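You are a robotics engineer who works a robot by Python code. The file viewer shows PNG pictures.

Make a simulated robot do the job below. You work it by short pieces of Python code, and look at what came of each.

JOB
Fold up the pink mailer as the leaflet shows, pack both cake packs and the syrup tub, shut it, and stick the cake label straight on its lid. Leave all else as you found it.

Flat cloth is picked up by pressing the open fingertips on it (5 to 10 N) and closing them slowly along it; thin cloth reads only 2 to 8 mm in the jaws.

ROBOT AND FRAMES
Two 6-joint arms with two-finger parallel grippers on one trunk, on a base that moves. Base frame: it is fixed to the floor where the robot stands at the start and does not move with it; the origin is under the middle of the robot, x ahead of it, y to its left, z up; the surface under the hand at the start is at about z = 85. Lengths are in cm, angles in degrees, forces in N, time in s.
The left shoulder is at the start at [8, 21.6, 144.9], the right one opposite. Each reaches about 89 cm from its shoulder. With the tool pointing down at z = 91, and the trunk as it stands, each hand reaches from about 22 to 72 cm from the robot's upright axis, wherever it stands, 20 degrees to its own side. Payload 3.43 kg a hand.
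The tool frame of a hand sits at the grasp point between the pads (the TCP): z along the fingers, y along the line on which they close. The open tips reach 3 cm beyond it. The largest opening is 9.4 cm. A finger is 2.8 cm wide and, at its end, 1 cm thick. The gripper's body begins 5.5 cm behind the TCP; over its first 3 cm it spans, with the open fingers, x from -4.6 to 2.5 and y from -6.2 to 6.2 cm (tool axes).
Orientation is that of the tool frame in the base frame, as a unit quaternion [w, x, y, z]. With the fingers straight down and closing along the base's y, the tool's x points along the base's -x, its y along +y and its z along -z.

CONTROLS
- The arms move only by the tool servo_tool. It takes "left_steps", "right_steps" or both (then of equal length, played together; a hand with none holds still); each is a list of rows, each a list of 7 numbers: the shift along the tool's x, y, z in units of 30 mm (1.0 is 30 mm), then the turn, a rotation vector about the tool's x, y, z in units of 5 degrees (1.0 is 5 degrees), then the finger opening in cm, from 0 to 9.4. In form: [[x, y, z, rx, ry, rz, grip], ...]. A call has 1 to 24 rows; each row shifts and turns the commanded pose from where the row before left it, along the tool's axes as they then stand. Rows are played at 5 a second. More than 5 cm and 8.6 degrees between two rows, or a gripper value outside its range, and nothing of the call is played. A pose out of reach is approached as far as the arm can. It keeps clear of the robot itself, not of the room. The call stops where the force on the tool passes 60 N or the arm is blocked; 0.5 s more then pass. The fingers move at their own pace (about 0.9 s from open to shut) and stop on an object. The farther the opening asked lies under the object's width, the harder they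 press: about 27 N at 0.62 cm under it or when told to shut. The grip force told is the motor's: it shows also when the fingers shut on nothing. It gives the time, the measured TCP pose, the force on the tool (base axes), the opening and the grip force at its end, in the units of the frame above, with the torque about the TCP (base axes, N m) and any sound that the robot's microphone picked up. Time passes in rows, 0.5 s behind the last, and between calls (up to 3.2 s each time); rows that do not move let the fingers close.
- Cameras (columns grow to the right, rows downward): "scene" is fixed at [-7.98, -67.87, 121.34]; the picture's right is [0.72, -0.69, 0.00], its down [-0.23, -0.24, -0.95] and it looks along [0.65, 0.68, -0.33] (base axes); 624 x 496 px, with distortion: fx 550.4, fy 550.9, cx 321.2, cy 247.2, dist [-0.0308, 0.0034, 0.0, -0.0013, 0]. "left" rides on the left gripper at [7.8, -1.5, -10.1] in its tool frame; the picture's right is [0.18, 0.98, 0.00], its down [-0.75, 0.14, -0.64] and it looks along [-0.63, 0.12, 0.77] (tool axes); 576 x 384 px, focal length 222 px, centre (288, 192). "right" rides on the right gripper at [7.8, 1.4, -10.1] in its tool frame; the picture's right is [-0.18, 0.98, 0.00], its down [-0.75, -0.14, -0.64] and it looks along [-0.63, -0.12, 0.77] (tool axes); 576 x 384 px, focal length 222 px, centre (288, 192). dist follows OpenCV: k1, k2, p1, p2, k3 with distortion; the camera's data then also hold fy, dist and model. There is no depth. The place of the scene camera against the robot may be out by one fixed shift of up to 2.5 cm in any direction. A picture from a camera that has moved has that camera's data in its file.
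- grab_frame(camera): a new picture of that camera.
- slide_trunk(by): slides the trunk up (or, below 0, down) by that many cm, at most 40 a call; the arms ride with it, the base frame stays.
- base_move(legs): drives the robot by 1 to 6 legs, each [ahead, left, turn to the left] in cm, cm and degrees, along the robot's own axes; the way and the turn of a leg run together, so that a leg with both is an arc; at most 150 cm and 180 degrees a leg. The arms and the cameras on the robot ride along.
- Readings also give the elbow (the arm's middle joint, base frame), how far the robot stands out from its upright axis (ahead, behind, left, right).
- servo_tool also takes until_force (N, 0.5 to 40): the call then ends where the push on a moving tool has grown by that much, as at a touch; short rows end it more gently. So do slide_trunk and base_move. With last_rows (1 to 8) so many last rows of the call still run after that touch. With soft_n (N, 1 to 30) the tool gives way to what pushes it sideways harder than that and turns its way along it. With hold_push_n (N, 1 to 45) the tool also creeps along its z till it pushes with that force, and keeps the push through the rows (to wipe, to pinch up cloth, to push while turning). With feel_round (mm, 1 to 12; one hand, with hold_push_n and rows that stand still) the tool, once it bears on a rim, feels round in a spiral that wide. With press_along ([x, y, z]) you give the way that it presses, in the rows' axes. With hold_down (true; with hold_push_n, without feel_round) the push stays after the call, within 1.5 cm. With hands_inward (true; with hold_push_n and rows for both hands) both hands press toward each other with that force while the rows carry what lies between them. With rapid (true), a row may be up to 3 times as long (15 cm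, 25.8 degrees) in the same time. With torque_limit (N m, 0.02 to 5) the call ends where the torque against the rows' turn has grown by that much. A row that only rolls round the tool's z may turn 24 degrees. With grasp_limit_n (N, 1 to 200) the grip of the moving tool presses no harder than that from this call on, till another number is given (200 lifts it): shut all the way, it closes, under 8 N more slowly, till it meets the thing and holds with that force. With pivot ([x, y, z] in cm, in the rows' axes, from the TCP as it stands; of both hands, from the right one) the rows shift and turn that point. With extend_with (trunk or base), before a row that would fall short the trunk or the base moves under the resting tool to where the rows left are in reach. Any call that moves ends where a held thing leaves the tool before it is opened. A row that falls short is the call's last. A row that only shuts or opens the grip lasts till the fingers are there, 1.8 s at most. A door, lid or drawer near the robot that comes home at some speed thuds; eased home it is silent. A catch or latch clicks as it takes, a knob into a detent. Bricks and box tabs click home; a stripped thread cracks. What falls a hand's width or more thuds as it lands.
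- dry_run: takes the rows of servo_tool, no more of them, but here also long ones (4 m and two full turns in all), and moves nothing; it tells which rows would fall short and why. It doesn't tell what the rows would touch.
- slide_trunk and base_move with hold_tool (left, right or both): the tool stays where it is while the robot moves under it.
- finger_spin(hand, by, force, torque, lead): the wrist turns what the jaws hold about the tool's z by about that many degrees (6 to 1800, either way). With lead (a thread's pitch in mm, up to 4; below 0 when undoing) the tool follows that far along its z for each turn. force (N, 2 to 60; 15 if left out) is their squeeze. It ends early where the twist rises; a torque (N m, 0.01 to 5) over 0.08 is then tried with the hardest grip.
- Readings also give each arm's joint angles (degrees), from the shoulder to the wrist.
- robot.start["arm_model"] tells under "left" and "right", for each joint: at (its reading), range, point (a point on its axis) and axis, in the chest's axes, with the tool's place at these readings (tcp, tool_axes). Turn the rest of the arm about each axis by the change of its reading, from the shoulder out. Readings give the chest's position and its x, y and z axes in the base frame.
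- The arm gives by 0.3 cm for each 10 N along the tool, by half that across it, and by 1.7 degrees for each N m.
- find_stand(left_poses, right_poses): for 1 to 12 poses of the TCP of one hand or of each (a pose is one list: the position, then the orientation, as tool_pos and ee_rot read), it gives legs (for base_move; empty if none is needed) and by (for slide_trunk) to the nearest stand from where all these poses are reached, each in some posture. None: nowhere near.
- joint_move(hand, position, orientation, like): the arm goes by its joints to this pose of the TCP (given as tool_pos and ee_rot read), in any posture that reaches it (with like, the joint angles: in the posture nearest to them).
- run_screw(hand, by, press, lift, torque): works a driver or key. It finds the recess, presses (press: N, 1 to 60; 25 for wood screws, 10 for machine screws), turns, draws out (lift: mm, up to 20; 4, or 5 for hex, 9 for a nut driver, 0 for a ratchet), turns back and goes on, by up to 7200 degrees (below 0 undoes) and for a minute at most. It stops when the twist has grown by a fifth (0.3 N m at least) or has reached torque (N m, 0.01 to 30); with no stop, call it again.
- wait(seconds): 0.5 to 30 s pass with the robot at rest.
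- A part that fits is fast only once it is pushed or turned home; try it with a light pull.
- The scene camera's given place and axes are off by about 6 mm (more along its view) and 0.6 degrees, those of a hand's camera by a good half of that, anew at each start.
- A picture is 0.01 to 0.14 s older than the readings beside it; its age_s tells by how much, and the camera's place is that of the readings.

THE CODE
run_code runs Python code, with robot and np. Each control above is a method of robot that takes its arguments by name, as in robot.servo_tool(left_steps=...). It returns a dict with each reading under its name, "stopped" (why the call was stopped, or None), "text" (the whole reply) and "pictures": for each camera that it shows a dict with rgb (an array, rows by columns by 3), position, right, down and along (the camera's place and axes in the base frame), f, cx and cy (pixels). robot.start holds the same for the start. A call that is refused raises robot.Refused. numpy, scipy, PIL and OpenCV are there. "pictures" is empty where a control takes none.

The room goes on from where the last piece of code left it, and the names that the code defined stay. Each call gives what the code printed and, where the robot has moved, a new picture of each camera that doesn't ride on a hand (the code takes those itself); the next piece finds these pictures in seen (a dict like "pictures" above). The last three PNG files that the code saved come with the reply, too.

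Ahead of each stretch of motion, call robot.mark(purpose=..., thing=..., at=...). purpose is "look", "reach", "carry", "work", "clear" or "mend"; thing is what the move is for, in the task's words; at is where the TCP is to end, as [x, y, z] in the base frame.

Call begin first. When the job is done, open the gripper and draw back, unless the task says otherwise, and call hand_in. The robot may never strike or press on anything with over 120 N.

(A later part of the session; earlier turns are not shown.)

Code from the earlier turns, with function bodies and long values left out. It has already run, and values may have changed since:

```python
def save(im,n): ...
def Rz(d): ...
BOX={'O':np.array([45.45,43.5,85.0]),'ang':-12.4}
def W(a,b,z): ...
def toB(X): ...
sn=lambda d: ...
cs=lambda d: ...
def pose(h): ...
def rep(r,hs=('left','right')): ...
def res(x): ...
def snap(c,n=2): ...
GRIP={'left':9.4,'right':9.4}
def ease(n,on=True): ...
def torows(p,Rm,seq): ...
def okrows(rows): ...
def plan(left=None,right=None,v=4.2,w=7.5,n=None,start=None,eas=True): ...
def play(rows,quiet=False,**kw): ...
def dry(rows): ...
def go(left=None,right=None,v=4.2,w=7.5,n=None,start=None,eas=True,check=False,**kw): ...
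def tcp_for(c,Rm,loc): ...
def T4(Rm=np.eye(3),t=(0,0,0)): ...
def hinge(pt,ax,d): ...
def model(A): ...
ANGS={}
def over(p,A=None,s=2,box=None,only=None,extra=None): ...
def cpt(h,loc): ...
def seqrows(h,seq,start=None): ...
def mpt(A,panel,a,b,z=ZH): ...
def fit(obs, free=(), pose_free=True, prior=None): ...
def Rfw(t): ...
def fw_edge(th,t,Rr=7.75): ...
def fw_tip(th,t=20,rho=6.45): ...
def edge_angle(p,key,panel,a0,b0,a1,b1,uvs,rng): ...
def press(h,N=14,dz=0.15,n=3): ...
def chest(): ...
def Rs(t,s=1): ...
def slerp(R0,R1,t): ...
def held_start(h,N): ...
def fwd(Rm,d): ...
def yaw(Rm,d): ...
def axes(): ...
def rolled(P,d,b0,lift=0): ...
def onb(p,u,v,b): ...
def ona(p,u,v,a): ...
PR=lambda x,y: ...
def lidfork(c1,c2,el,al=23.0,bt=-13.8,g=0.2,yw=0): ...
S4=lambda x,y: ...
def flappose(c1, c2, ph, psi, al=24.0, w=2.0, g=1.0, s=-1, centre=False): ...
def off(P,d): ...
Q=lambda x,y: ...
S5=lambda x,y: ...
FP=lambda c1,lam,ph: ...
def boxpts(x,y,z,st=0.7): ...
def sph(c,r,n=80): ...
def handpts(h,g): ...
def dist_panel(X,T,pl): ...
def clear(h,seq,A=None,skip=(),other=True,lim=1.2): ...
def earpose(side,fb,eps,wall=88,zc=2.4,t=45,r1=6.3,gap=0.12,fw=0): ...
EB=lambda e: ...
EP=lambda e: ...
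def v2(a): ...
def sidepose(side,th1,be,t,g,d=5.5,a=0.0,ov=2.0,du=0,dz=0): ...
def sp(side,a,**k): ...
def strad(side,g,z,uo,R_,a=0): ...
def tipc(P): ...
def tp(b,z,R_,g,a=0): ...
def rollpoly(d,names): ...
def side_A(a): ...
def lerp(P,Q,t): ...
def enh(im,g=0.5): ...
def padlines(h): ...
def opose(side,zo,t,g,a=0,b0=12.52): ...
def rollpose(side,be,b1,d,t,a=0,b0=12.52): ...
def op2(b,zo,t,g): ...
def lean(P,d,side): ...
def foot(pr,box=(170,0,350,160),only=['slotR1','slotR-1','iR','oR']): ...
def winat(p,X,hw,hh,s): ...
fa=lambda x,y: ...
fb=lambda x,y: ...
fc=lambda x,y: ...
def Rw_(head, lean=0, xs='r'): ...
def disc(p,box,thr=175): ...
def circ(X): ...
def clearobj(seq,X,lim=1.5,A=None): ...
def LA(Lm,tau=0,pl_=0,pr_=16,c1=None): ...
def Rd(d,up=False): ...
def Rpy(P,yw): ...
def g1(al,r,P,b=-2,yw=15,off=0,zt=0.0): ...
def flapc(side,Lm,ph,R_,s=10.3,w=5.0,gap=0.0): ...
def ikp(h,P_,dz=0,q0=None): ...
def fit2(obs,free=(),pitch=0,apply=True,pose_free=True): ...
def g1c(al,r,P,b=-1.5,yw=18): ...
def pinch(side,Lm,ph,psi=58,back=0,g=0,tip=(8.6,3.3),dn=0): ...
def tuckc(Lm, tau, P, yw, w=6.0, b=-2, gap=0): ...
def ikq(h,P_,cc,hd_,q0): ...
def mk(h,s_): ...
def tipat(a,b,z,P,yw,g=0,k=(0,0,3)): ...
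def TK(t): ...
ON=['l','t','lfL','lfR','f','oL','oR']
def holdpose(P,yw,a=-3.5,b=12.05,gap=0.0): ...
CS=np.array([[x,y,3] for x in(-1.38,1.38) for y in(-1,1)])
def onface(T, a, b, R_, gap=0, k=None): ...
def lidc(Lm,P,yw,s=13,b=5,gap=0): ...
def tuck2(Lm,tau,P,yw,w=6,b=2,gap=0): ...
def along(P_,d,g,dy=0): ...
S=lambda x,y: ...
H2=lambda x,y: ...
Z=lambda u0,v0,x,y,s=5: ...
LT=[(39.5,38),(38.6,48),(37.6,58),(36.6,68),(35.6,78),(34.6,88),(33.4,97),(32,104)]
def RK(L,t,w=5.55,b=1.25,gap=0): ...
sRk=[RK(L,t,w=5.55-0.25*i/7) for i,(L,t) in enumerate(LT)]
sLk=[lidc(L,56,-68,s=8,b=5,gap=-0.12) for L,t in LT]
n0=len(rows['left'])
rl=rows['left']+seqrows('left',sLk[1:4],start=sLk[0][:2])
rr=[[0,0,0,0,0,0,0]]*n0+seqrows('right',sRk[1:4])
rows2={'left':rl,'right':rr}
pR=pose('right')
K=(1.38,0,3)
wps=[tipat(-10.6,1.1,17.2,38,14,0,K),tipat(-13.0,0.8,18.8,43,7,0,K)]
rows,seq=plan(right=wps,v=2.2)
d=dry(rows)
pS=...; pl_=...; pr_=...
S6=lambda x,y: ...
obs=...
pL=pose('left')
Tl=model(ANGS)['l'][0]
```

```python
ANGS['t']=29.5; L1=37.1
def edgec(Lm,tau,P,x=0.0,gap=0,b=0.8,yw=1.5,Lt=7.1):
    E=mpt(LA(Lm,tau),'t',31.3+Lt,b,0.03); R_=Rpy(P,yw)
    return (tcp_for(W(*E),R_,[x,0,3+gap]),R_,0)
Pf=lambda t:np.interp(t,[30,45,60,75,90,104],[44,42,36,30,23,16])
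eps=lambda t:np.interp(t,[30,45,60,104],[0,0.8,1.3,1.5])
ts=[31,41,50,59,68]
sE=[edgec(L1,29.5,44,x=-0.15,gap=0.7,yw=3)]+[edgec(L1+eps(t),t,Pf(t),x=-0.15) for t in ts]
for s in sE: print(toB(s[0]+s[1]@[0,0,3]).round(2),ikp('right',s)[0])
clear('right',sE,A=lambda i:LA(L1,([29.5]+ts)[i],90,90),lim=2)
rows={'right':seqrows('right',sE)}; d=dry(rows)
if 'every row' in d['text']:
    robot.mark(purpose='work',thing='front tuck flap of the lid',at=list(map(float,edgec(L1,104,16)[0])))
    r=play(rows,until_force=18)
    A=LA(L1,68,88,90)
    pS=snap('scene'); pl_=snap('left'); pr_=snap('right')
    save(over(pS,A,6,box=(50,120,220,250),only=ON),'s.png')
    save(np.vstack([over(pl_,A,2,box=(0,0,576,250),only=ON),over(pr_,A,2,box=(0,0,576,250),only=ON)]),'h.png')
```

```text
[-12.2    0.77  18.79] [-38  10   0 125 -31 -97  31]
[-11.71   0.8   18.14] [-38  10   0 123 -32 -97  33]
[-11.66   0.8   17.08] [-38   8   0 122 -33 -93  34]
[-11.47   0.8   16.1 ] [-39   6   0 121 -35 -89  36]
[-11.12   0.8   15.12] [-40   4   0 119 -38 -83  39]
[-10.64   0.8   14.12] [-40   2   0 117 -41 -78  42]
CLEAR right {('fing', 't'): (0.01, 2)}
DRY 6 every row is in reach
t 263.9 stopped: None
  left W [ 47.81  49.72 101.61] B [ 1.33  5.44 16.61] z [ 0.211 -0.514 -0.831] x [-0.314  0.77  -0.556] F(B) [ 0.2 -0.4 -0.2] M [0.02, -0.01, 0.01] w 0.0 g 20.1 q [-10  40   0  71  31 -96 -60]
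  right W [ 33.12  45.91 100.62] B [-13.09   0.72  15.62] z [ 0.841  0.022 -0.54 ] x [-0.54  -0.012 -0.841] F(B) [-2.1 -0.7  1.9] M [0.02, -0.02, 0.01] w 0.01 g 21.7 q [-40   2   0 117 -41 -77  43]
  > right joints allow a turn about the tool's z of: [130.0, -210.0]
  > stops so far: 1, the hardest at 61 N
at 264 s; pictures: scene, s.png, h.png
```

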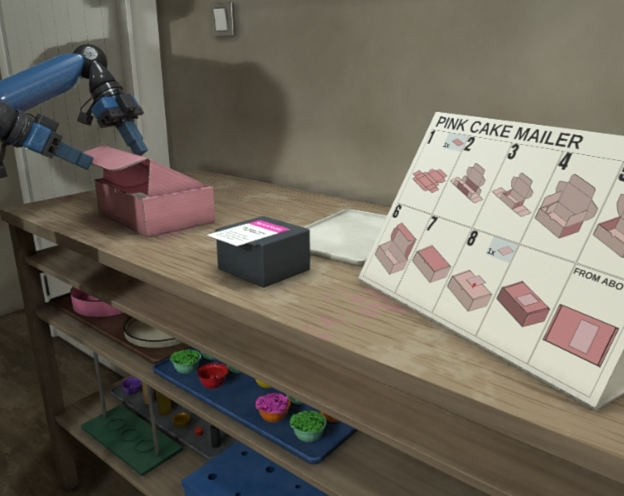

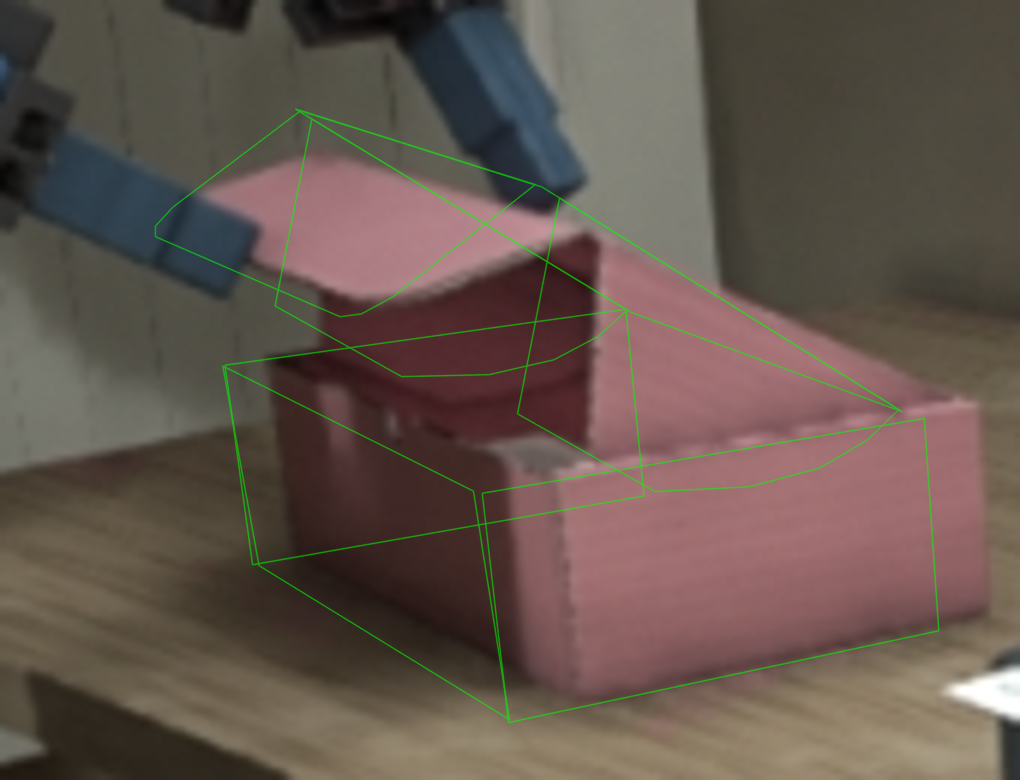

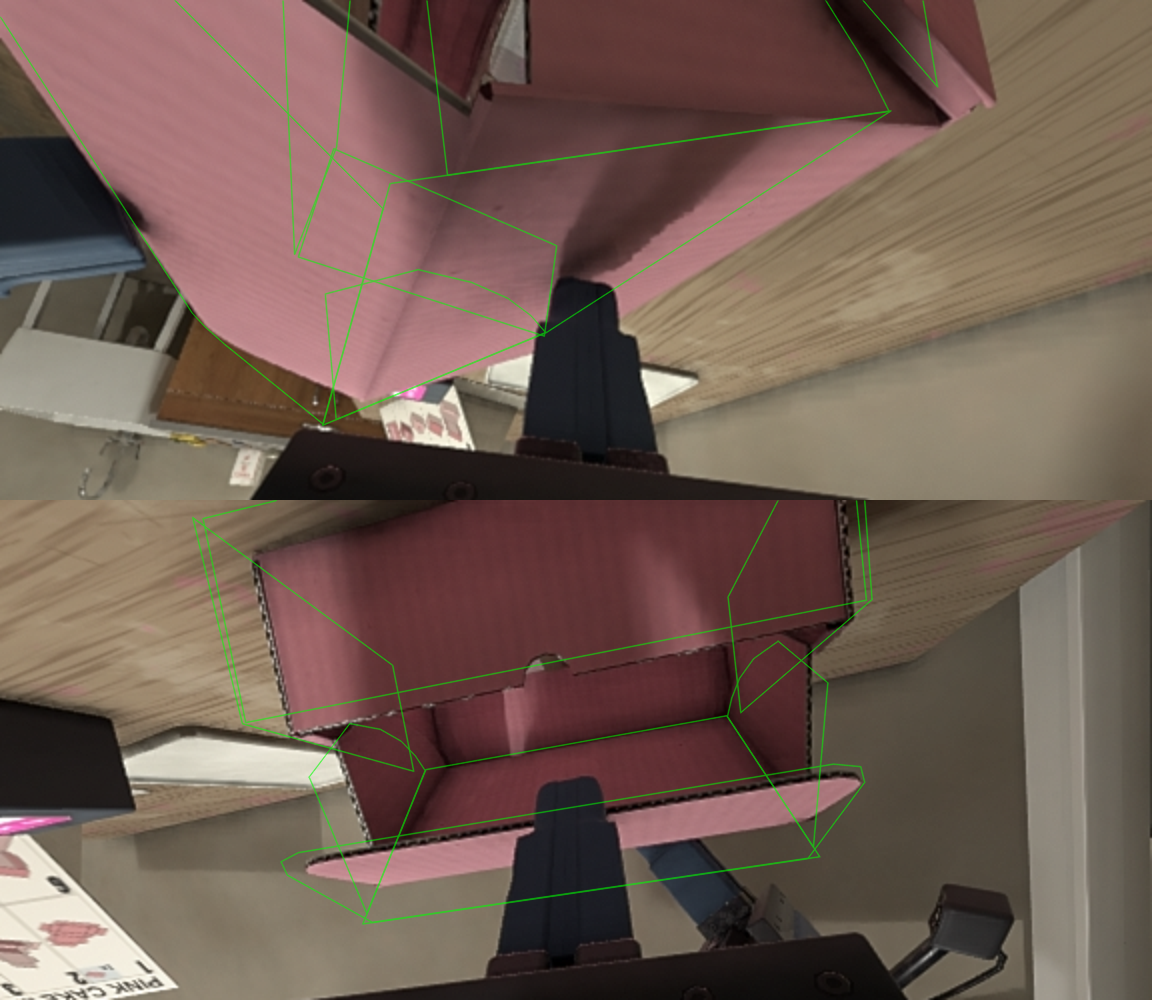

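```python
BOX['O']=BOX['O']+Rz(BOX['ang'])@[2.4,0,0]; ANGS.update(LA(29,42,88,90))
obs=[(pr_,'f',-15.8,12.06,*H2(846,621-500)),(pr_,'f',-15.8,-12.06,*H2(296,731-500)),(pr_,'oR',-8.05,-12.35,*H2(255,555-500)),
(pl_,'l',31.3,11.28,*H2(486,91)),(pl_,'lfL',30.6,11.28,*H2(529,90)),(pl_,'oL',8.05,20.2,*H2(993,104)),(pl_,'l',31.3,-11.28,*H2(366,398)),
(pS,'oR',-8.05,-12.35,*S6(578,697)),(pS,'oR',8.05,-12.35,*S6(988,609)),(pS,'l',31.3,-11.28,*S6(586,230)),(pS,'oR',8.05,-20.2,*S6(976,401)),(pS,'oR',-8.05,-20.2,*S6(553,470))]
fit2(obs,free=('l','f','b'))
print(BOX)
pR=pose('right'); pL=pose('left')
for t in (38,40,42,44,46):
    E=W(*mpt(LA(180-ANGS['b']-ANGS['l'],t),'t',31.3+7.1,0.8,0.03)); print(t,(pR[1].T@(E-pR[0])).round(2))
ANGS['t']=43
save(over(pS,ANGS,6,box=(50,120,220,250),only=ON),'s.png')
save(np.vstack([over(pl_,ANGS,2,box=(0,0,576,250),only=ON),over(pr_,ANGS,3,box=(96,0,480,220),only=ON)]),'h.png')
print(toB(pR[0]+pR[1]@[1.38,0,3]))
```

```text
shift(B) [-0.23  0.44  0.  ] dang 1.79 pitch -0.0 {'l': 59.0, 'f': 87.5, 'b': 91.2} Lambda 29.8 
res [-0.3  0.4 -1.   1.7 -2.5  0.5 -0.8 -1.4  2.1  1.1  1.  -0.7 -3.3  1.4
  0.6  1.8  0.8  1.1  0.2  0.5  0.7  0.9  0.7  1.9]
{'O': array([48.33629253, 44.6794408 , 85.        ]), 'ang': np.float64(-1.7945537378417231)}
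38 [-0.71  0.06  2.56]
40 [-0.52  0.06  2.73]
42 [-0.34  0.06  2.9 ]
44 [-0.17  0.06  3.07]
46 [0.   0.06 3.25]
[-13.4692071    0.74868149  12.83745976]
at 264 s; pictures: s.png, h.png
```

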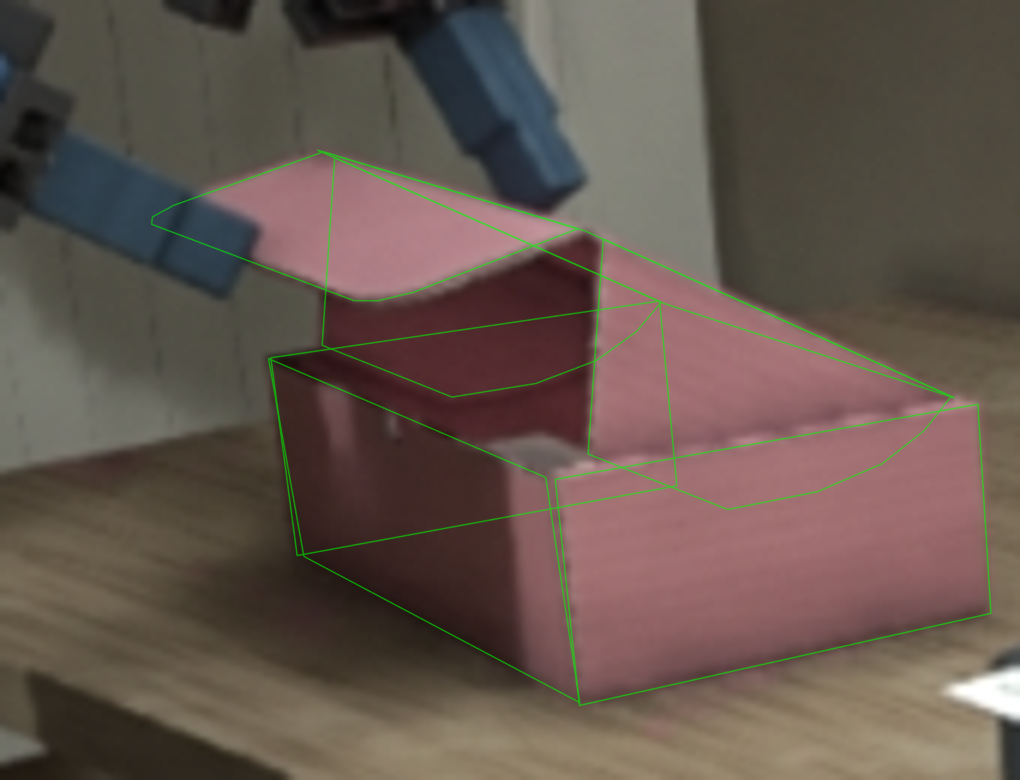

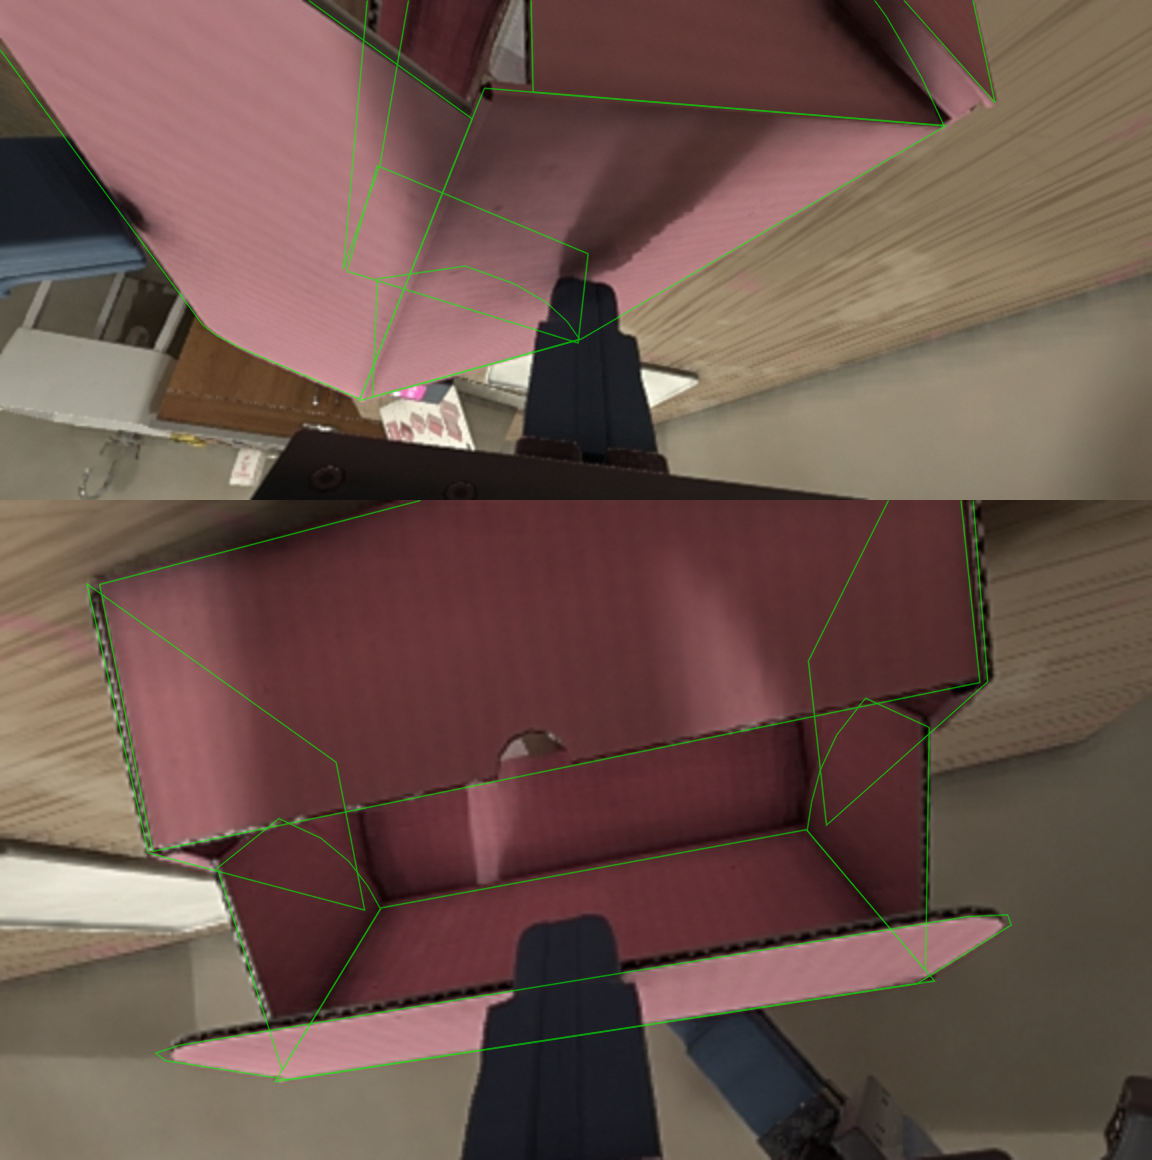

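```python
ANGS['t']=43.5; L1=180-ANGS['b']-ANGS['l']; c,hd=chest()
RL=Rpy(56,-68)
Tl=model(ANGS)['l'][0]; kk=CS[np.argmin(CS@(Rz(-BOX['ang'])@RL).T@(-Tl[:3,2]))]; print(kk)
def lidk(Lm,s=3.6,b=2.2,gap=0,R_=RL): return onface(model(LA(Lm,0))['l'][0],15.85+s,b,R_,gap,k=kk)
rows,seq=plan(left=[lidk(L1,8,3.4,1.2),lidk(L1,3.6,2.2,0.45)],v=3.0)
clear('left',seq['left'],A=ANGS,lim=1.5); print(ikp('left',seq['left'][-1])); d=dry(rows)
if 'every row' in d['text']:
    robot.mark(purpose='reach',thing='lid of the mailer',at=list(map(float,lidk(L1)[0])))
    r=play(rows,quiet=True); rep(r,['left'])
    robot.mark(purpose='work',thing='lid of the mailer',at=list(map(float,lidk(L1)[0])))
    sq=[lidk(L1,gap=g) for g in (0.25,0.1,0,-0.1,-0.2,-0.3,-0.4,-0.5)]
    r=play({'left':seqrows('left',sq)},until_force=5)
    pL=pose('left'); print((np.linalg.inv(Tl)@np.r_[toB(pL[0]+pL[1]@kk),1]).round(2))
    pS=snap('scene'); pl_=snap('left'); pr_=snap('right')
    save(over(pS,ANGS,6,box=(50,120,220,250),only=ON),'s.png')
    save(np.vstack([over(pl_,ANGS,2,box=(0,0,576,250),only=ON),over(pr_,ANGS,3,box=(96,0,480,220),only=ON)]),'h.png')
```

```text
[ 1.38 -1.    3.  ]
CLEAR left {('fing', 'l'): (0.56, 3)}
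(array([-12,  54,   0,  41,  31, -80, -66]), np.float64(0.0), array([ 18.,  61., 117.]))
DRY 4 every row is in reach
t 265.0 stopped: None
  left W [54.14 47.68 98.58] B [ 5.71  3.18 13.58] z [ 0.202 -0.519 -0.83 ] x [-0.309  0.771 -0.557] F(B) [ 0.   0.  -0.1] M [-0.01, 0.0, 0.0] w 0.0 g 19.5 q [-12  54   0  40  31 -80 -67]
  > left joints allow a turn about the tool's z of: [100.0, -230.0]
  > stops so far: 1, the hardest at 61 N
t 267.4 stopped: stopped in row 8 (left hand): the force on the tool changed by as much as was asked; the commanded pose now lies on the row's line, as far along as the tool got
  left W [53.7  47.56 98.11] B [ 5.27  3.05 13.11] z [ 0.226 -0.519 -0.824] x [-0.31   0.764 -0.566] F(B) [ 1.7 -0.3  1.1] M [-0.01, -0.03, 0.03] w 0.0 g 19.3 q [-12  51   0  44  31 -80 -66]
  right W [ 33.07  45.94 100.56] B [-15.3    0.78  15.56] z [ 0.841 -0.004 -0.54 ] x [-0.54   0.005 -0.841] F(B) [-0.7 -0.1 -0.1] M [0.01, 0.02, 0.01] w 0.01 g 21.2 q [-40   2   0 117 -41 -78  43]
  > left joints allow a turn about the tool's z of: [100.0, -230.0]
  > stops so far: 1, the hardest at 61 N
  > stopped in row 8 (left hand): the force on the tool changed by as much as was asked; the commanded pose now lies on the row's line, as far along as the tool got
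[19.46  2.16  0.14  1.  ]
at 267 s; pictures: scene, s.png, h.png
```

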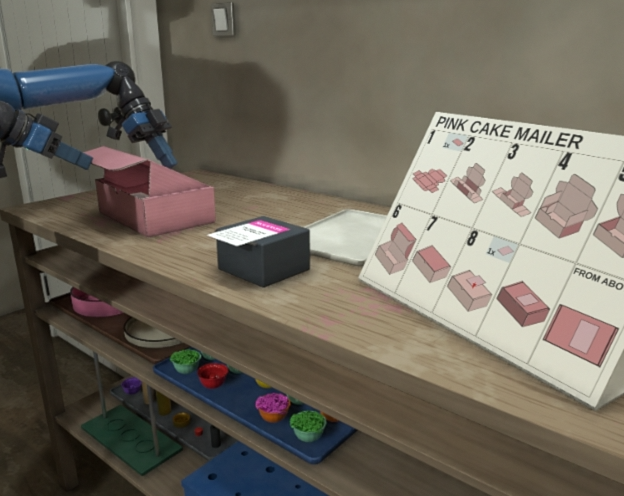

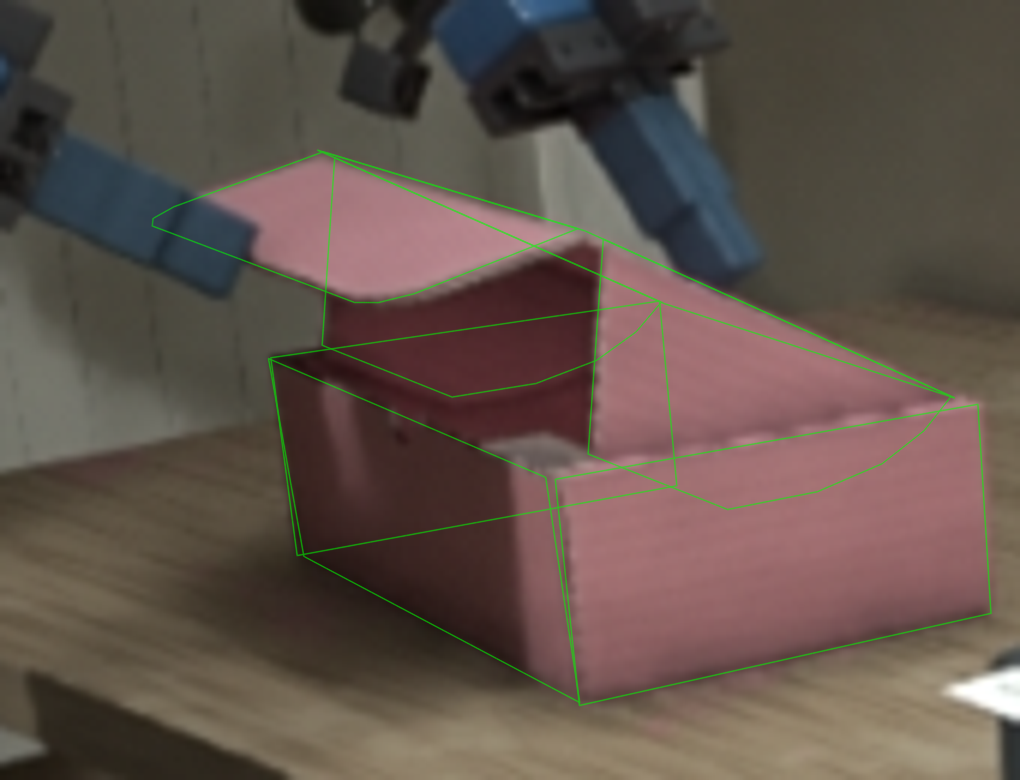

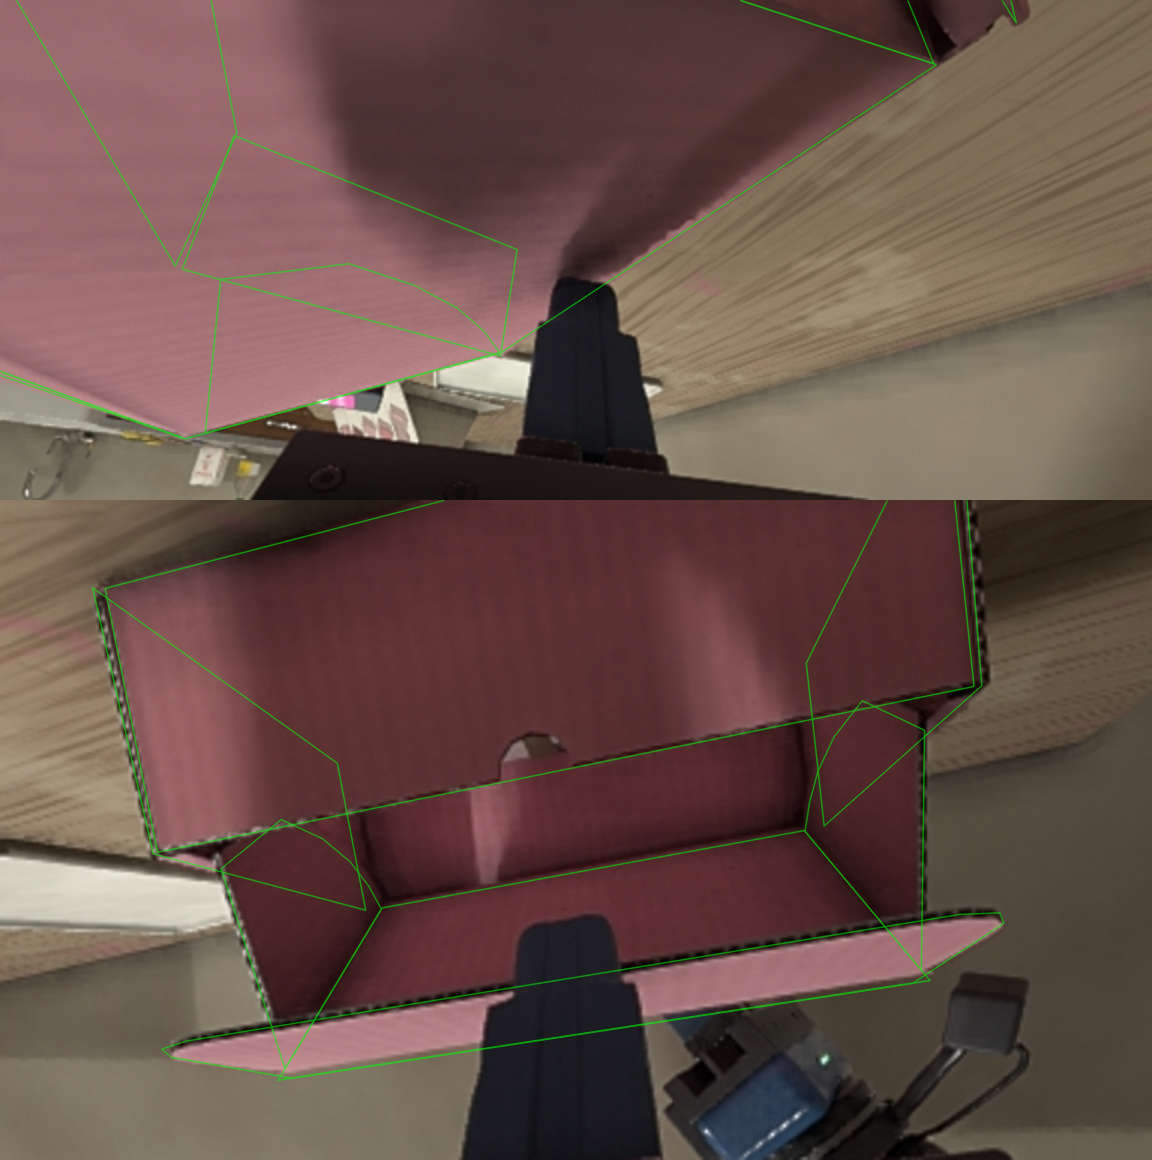

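```python
BOX['O']=BOX['O']+Rz(BOX['ang'])@[0.08,0,0]; ANGS['b']=90.5
pL=pose('left'); nL=Rz(BOX['ang'])@np.array([sn(29),0,cs(29)])
Lp=(pL[0]-0.25*nL,pL[1],0)
pR=pose('right')
for L,t in ((28.5,40),(28.5,41),(28.5,42)):
    E=W(*mpt(LA(L,t),'t',31.3+7.1,0.8,0.03)); print(L,t,(pR[1].T@(E-pR[0])).round(2))
st=[(29.0,43,32),(29.8,49,30.5),(30.5,55,29),(31,61,27.5)]
sE=[edgec(L,t,P,x=-0.15,yw=0) for L,t,P in st]
for s in sE: print(toB(s[0]+s[1]@[0,0,3]).round(2),ikp('right',s)[0])
print(toB(pR[0]+pR[1]@[0,0,3]).round(2))
rows2={'left':seqrows('left',[Lp]*4),'right':seqrows('right',sE)}; d=dry(rows2)
if 'every row' in d['text']:
    robot.mark(purpose='work',thing='front tuck flap of the lid',at=list(map(float,edgec(31,104,16)[0])))
    r=play(rows2,until_force=32)
    A=LA(30,61,88,90)
    pS=snap('scene'); pl_=snap('left'); pr_=snap('right')
    save(over(pS,A,6,box=(50,120,220,250),only=ON),'s.png')
    save(np.vstack([over(pl_,A,2,box=(0,0,576,250),only=ON),over(pr_,A,3,box=(96,0,480,220),only=ON)]),'h.png')
```

```text
28.5 40 [-0.22  0.03  3.02]
28.5 41 [-0.13  0.03  3.1 ]
28.5 42 [-0.04  0.03  3.19]
[-12.67   0.8   13.8 ] [-40   2   0 117 -41 -76  43]
[-12.39   0.8   13.37] [-40   1   0 115 -42 -74  44]
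[-12.05   0.8   12.92] [-40   1   0 114 -44 -71  46]
[-11.68   0.8   12.42] [-40   0   0 113 -46 -69  48]
[-12.85   0.77  13.94]
DRY 4 every row is in reach
t 268.7 stopped: None
  left W [53.65 47.58 98.07] B [ 5.14  3.07 13.07] z [ 0.226 -0.516 -0.826] x [-0.309  0.767 -0.563] F(B) [ 4.4 -0.3  4.2] M [-0.07, -0.11, 0.02] w 0.0 g 19.4 q [-12  51   0  44  31 -80 -66]
  right W [33.86 45.89 98.93] B [-14.59   0.76  13.93] z [ 0.886  0.005 -0.463] x [-0.463 -0.    -0.886] F(B) [-6.2  0.3  0.2] M [-0.03, 0.02, 0.02] w 0.01 g 21.0 q [-40   0   0 113 -45 -69  48]
  > left joints allow a turn about the tool's z of: [100.0, -230.0]
  > right joints allow a turn about the tool's z of: [120.0, -220.0]
  > stops so far: 1, the hardest at 61 N
at 269 s; pictures: scene, s.png, h.png
```

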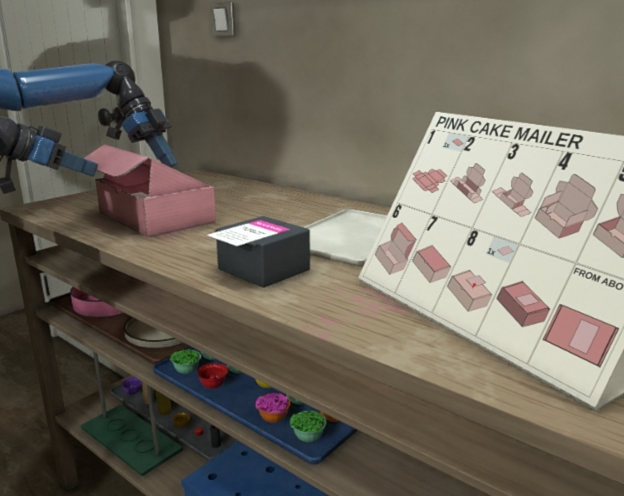

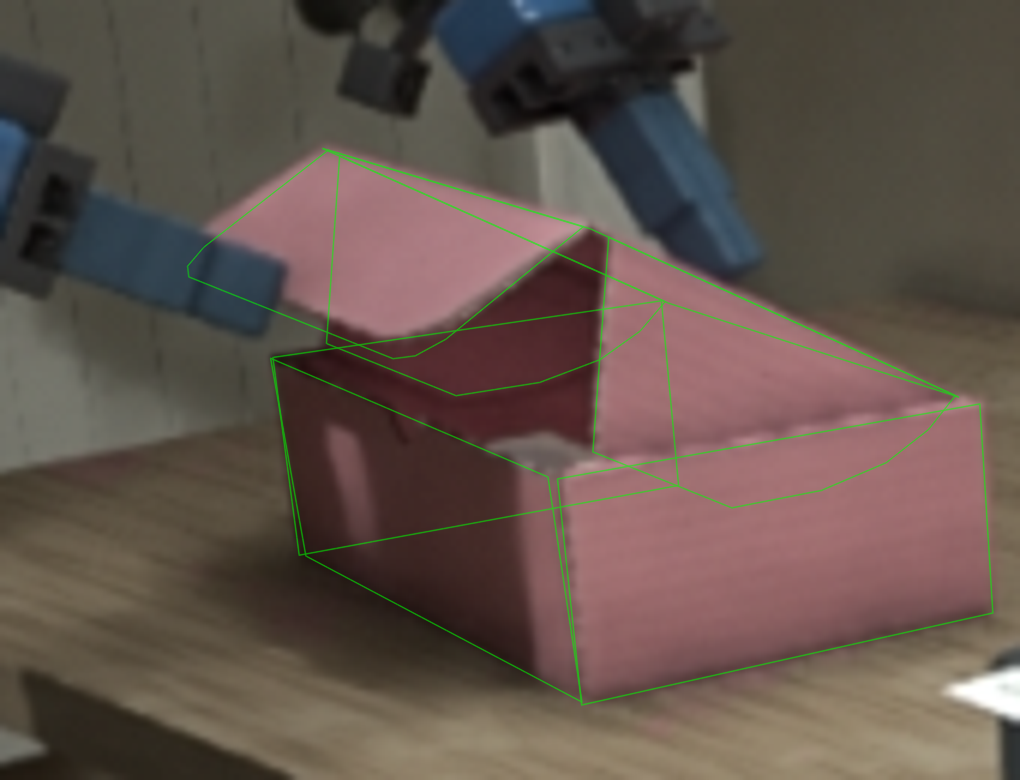

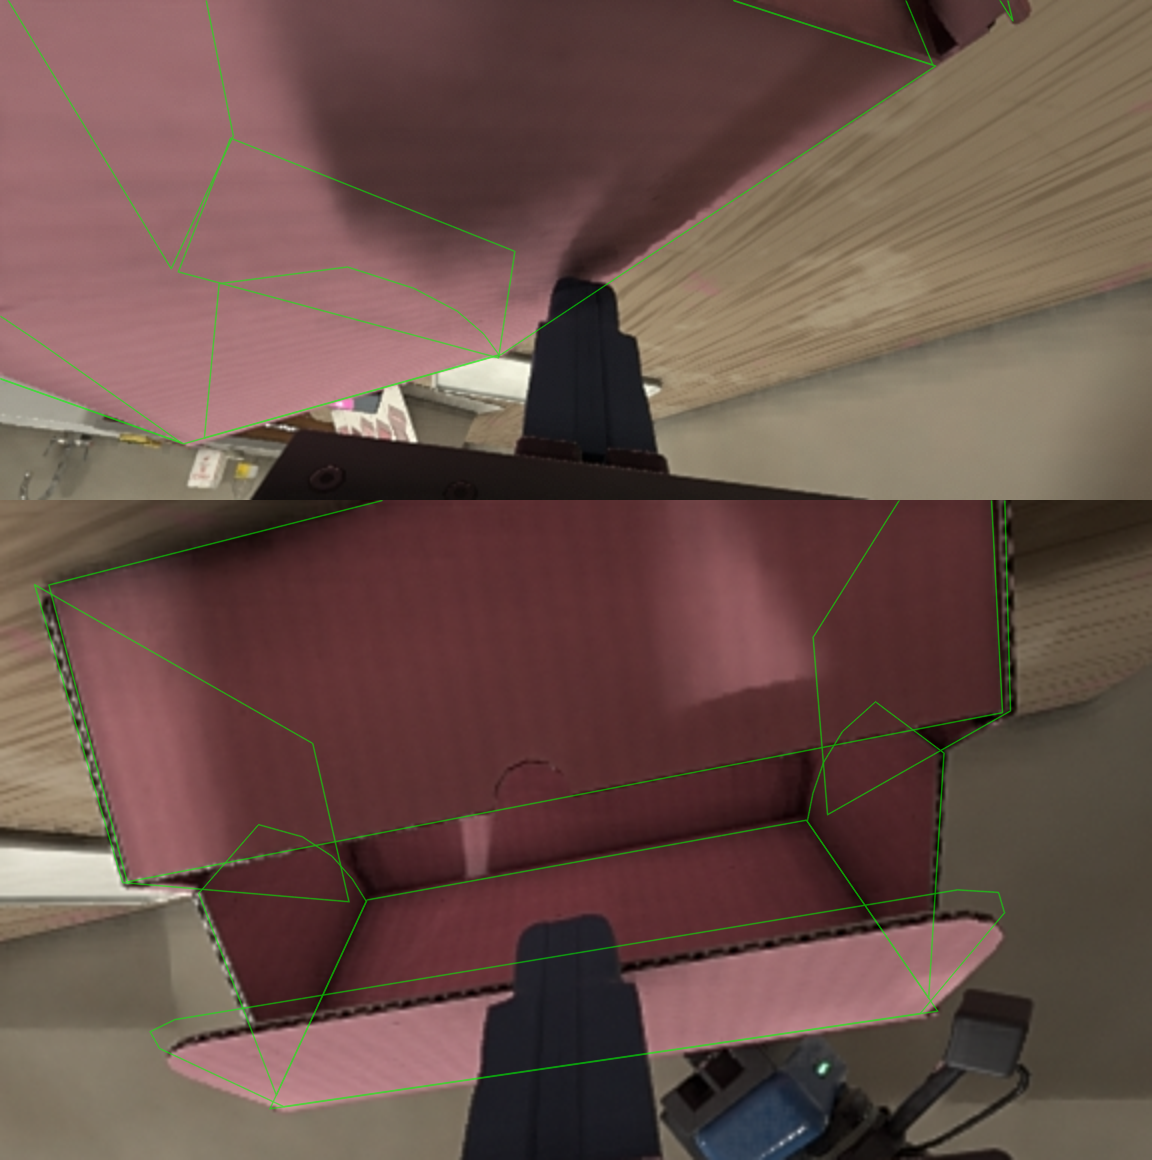

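```python
Lc=edgec(31,61,27.5,x=-0.15,yw=0)   # pose commanded so far
st=[(31.5,68,26,-0.15),(32,75,24,-0.15),(32.3,82,22,0.1),(32.5,89,20,0.55),(32.5,95,17.5,1.1)]
sE=[edgec(L,t,P,x=x,yw=0,Lt=7.05) for L,t,P,x in st]+[tuck2(32.2,100,15,0,w=6.7,b=0.8),tuck2(31.8,104.5,13,0,w=6.1,b=0.8)]
for s in sE: print(toB(s[0]+s[1]@[1.38,0,3]).round(2),ikp('right',s)[0])
clear('right',sE,A=LA(31,104,90,90),lim=2.5,skip=[('fing','t')])
rows={'right':seqrows('right',sE,start=Lc[:2])}; d=dry(rows)
if 'every row' in d['text']:
    r=play(rows,until_force=14)
    A=LA(31,104,88,90)
    pS=snap('scene'); pl_=snap('left'); pr_=snap('right')
    save(over(pS,A,6,box=(50,120,220,250),only=ON),'s.png')
    save(np.vstack([over(pl_,A,2,box=(0,0,576,250),only=ON),over(pr_,A,2,box=(0,0,576,300),only=ON)]),'h.png')
```

```text
[-11.73   0.8   10.65] [-40   0   0 111 -47 -66  50]
[-11.11   0.8   10.12] [-39   0   0 109 -49 -63  52]
[-10.34   0.8    9.82] [-39   0   0 107 -52 -61  54]
[-9.45  0.8   9.76] [-38   0   0 105 -54 -58  56]
[-8.62  0.8   9.89] [-38   1   0 103 -57 -55  59]
[-7.88  0.8  10.14] [-37   1   0 101 -60 -53  61]
[-7.22  0.8  10.42] [-37   1   0 100 -63 -51  63]
CLEAR right {('fing', 'f'): (1.92, 4)}
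DRY 7 every row is in reach
t 271.3 stopped: None
  left W [53.87 47.52 98.46] B [ 5.36  3.01 13.46] z [ 0.234 -0.52  -0.821] x [-0.306  0.763 -0.57 ] F(B) [ 7.9  1.3 10.1] M [-0.07, -0.19, 0.06] w 0.0 g 19.2 q [-12  51   0  44  31 -80 -66]
  right W [38.27 45.84 97.29] B [-10.18   0.84  12.29] z [ 0.972  0.001 -0.233] x [-0.233 -0.005 -0.972] F(B) [-5.1 -0.1 -2.2] M [0.03, 0.13, 0.02] w 0.01 g 21.3 q [-37   1   0 100 -62 -52  63]
  > right joints allow a turn about the tool's z of: [110.0, -230.0]
  > stops so far: 1, the hardest at 61 N
at 271 s; pictures: scene, s.png, h.png
```

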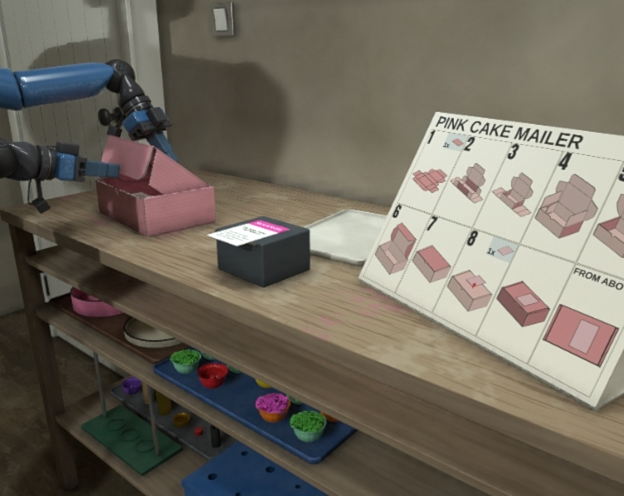

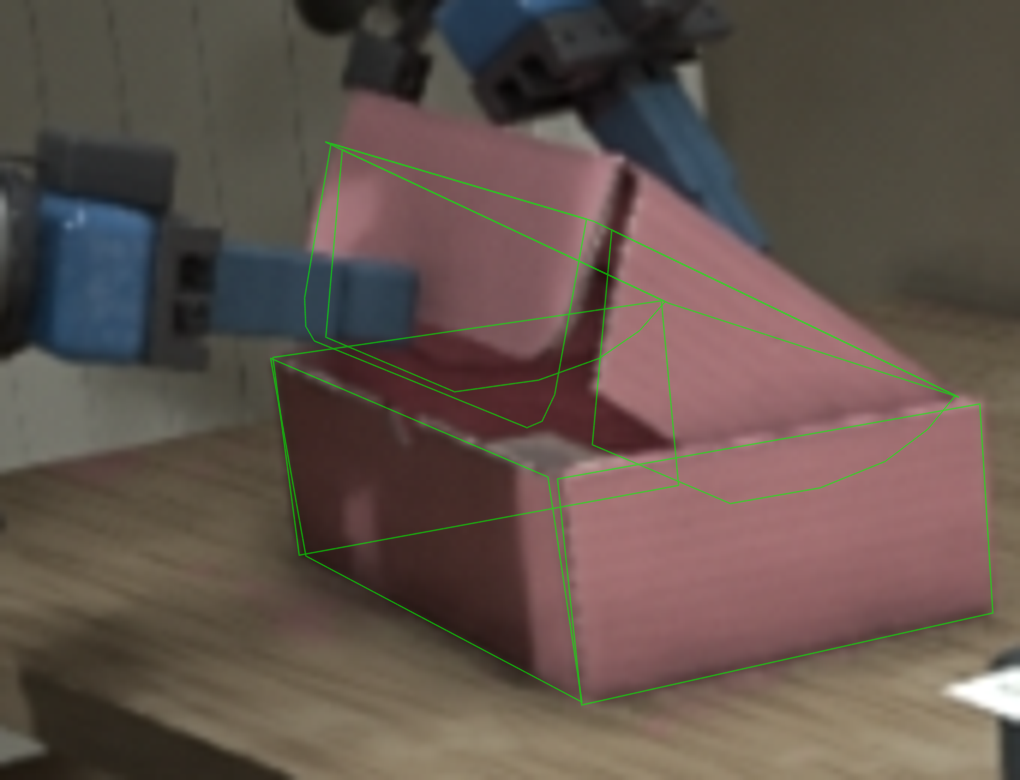

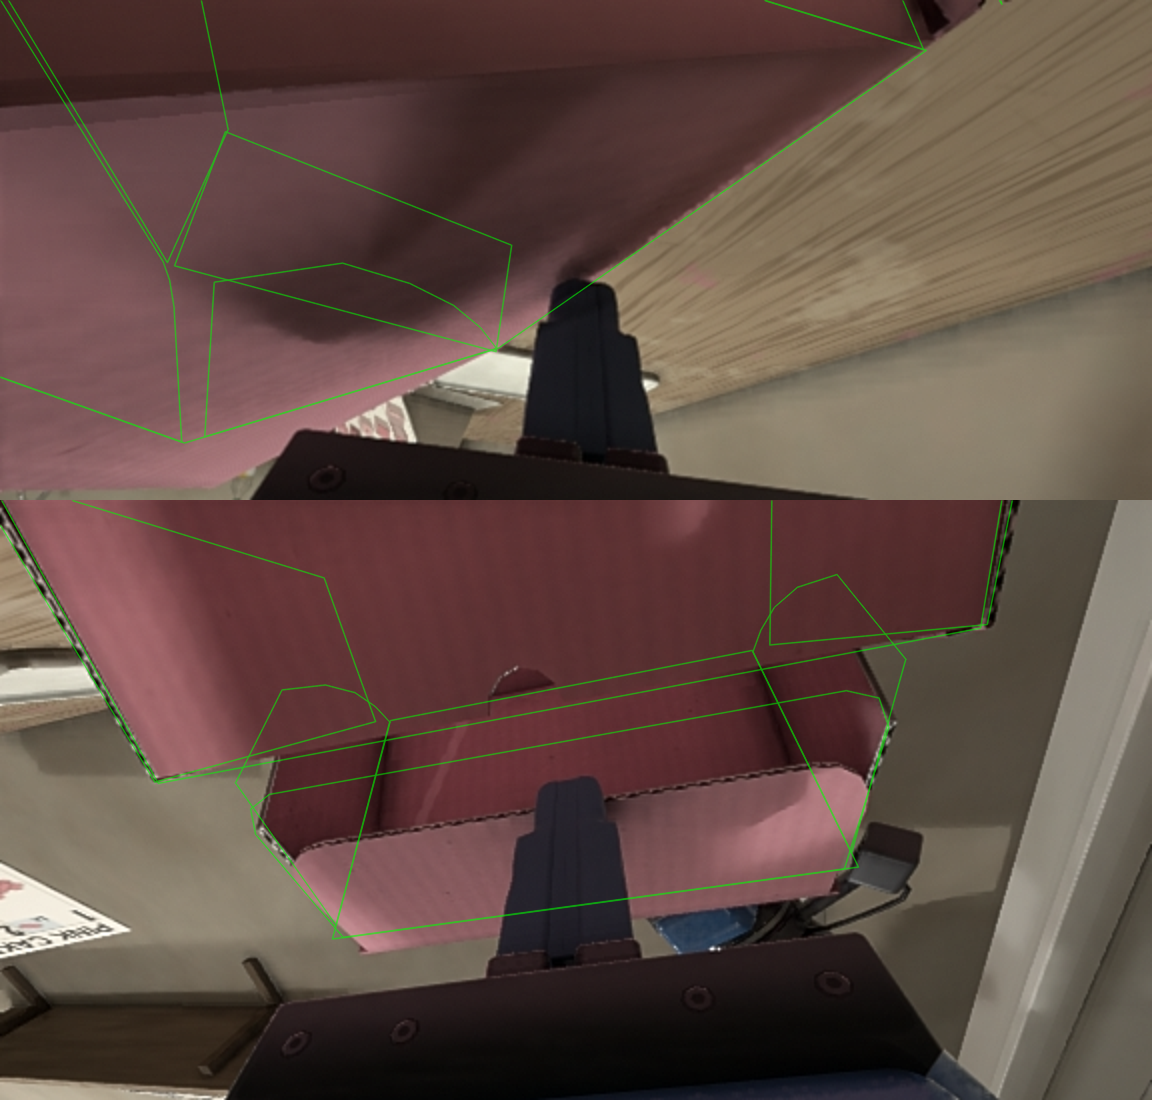

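```python
def rel(h,dB,n,g=None):
    # n equal rows shifting by dB (box axes)
    p,Rm=pose(h); d=Rm.T@(Rz(BOX['ang'])@np.array(dB,float))/3/n
    return [[float(d[0]),float(d[1]),float(d[2]),0,0,0,GRIP[h] if g is None else g]]*n
rows2={'left':rel('left',-1.0*np.array([sn(34),0,cs(34)]),4),'right':rel('right',[0.2,0,-0.7],4)}
robot.mark(purpose='work',thing='lid of the mailer',at=list(map(float,lidk(0)[0])))
r=play(rows2,until_force=20)
A=LA(29,104,88,90)
pS=snap('scene'); pl_=snap('left'); pr_=snap('right')
save(over(pS,A,6,box=(50,120,220,250),only=ON),'s.png')
save(np.vstack([over(pl_,A,2,box=(0,0,576,250),only=ON),over(pr_,A,2,box=(0,0,576,300),only=ON)]),'h.png')
pR=pose('right'); print(toB(pR[0]+pR[1]@[1.38,0,3]).round(2))
```

```text
t 272.4 stopped: None
  left W [53.36 47.63 97.99] B [ 4.85  3.11 12.99] z [ 0.236 -0.517 -0.823] x [-0.307  0.764 -0.568] F(B) [ 7.6  0.7 13. ] M [-0.09, -0.23, 0.09] w 0.0 g 19.3 q [-12  50   0  46  31 -80 -66]
  right W [38.57 45.79 96.71] B [-9.88  0.8  11.71] z [ 0.972 -0.    -0.233] x [-0.233 -0.004 -0.972] F(B) [-3.4 -1.6 -2.1] M [-0.03, 0.12, 0.0] w 0.01 g 21.2 q [-37   1   0  99 -63 -51  64]
  > left joints allow a turn about the tool's z of: [100.0, -230.0]
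  > right joints allow a turn about the tool's z of: [100.0, -230.0]
  > stops so far: 1, the hardest at 61 N
[-7.28  0.8   9.67]
at 272 s; pictures: scene, s.png, h.png
```

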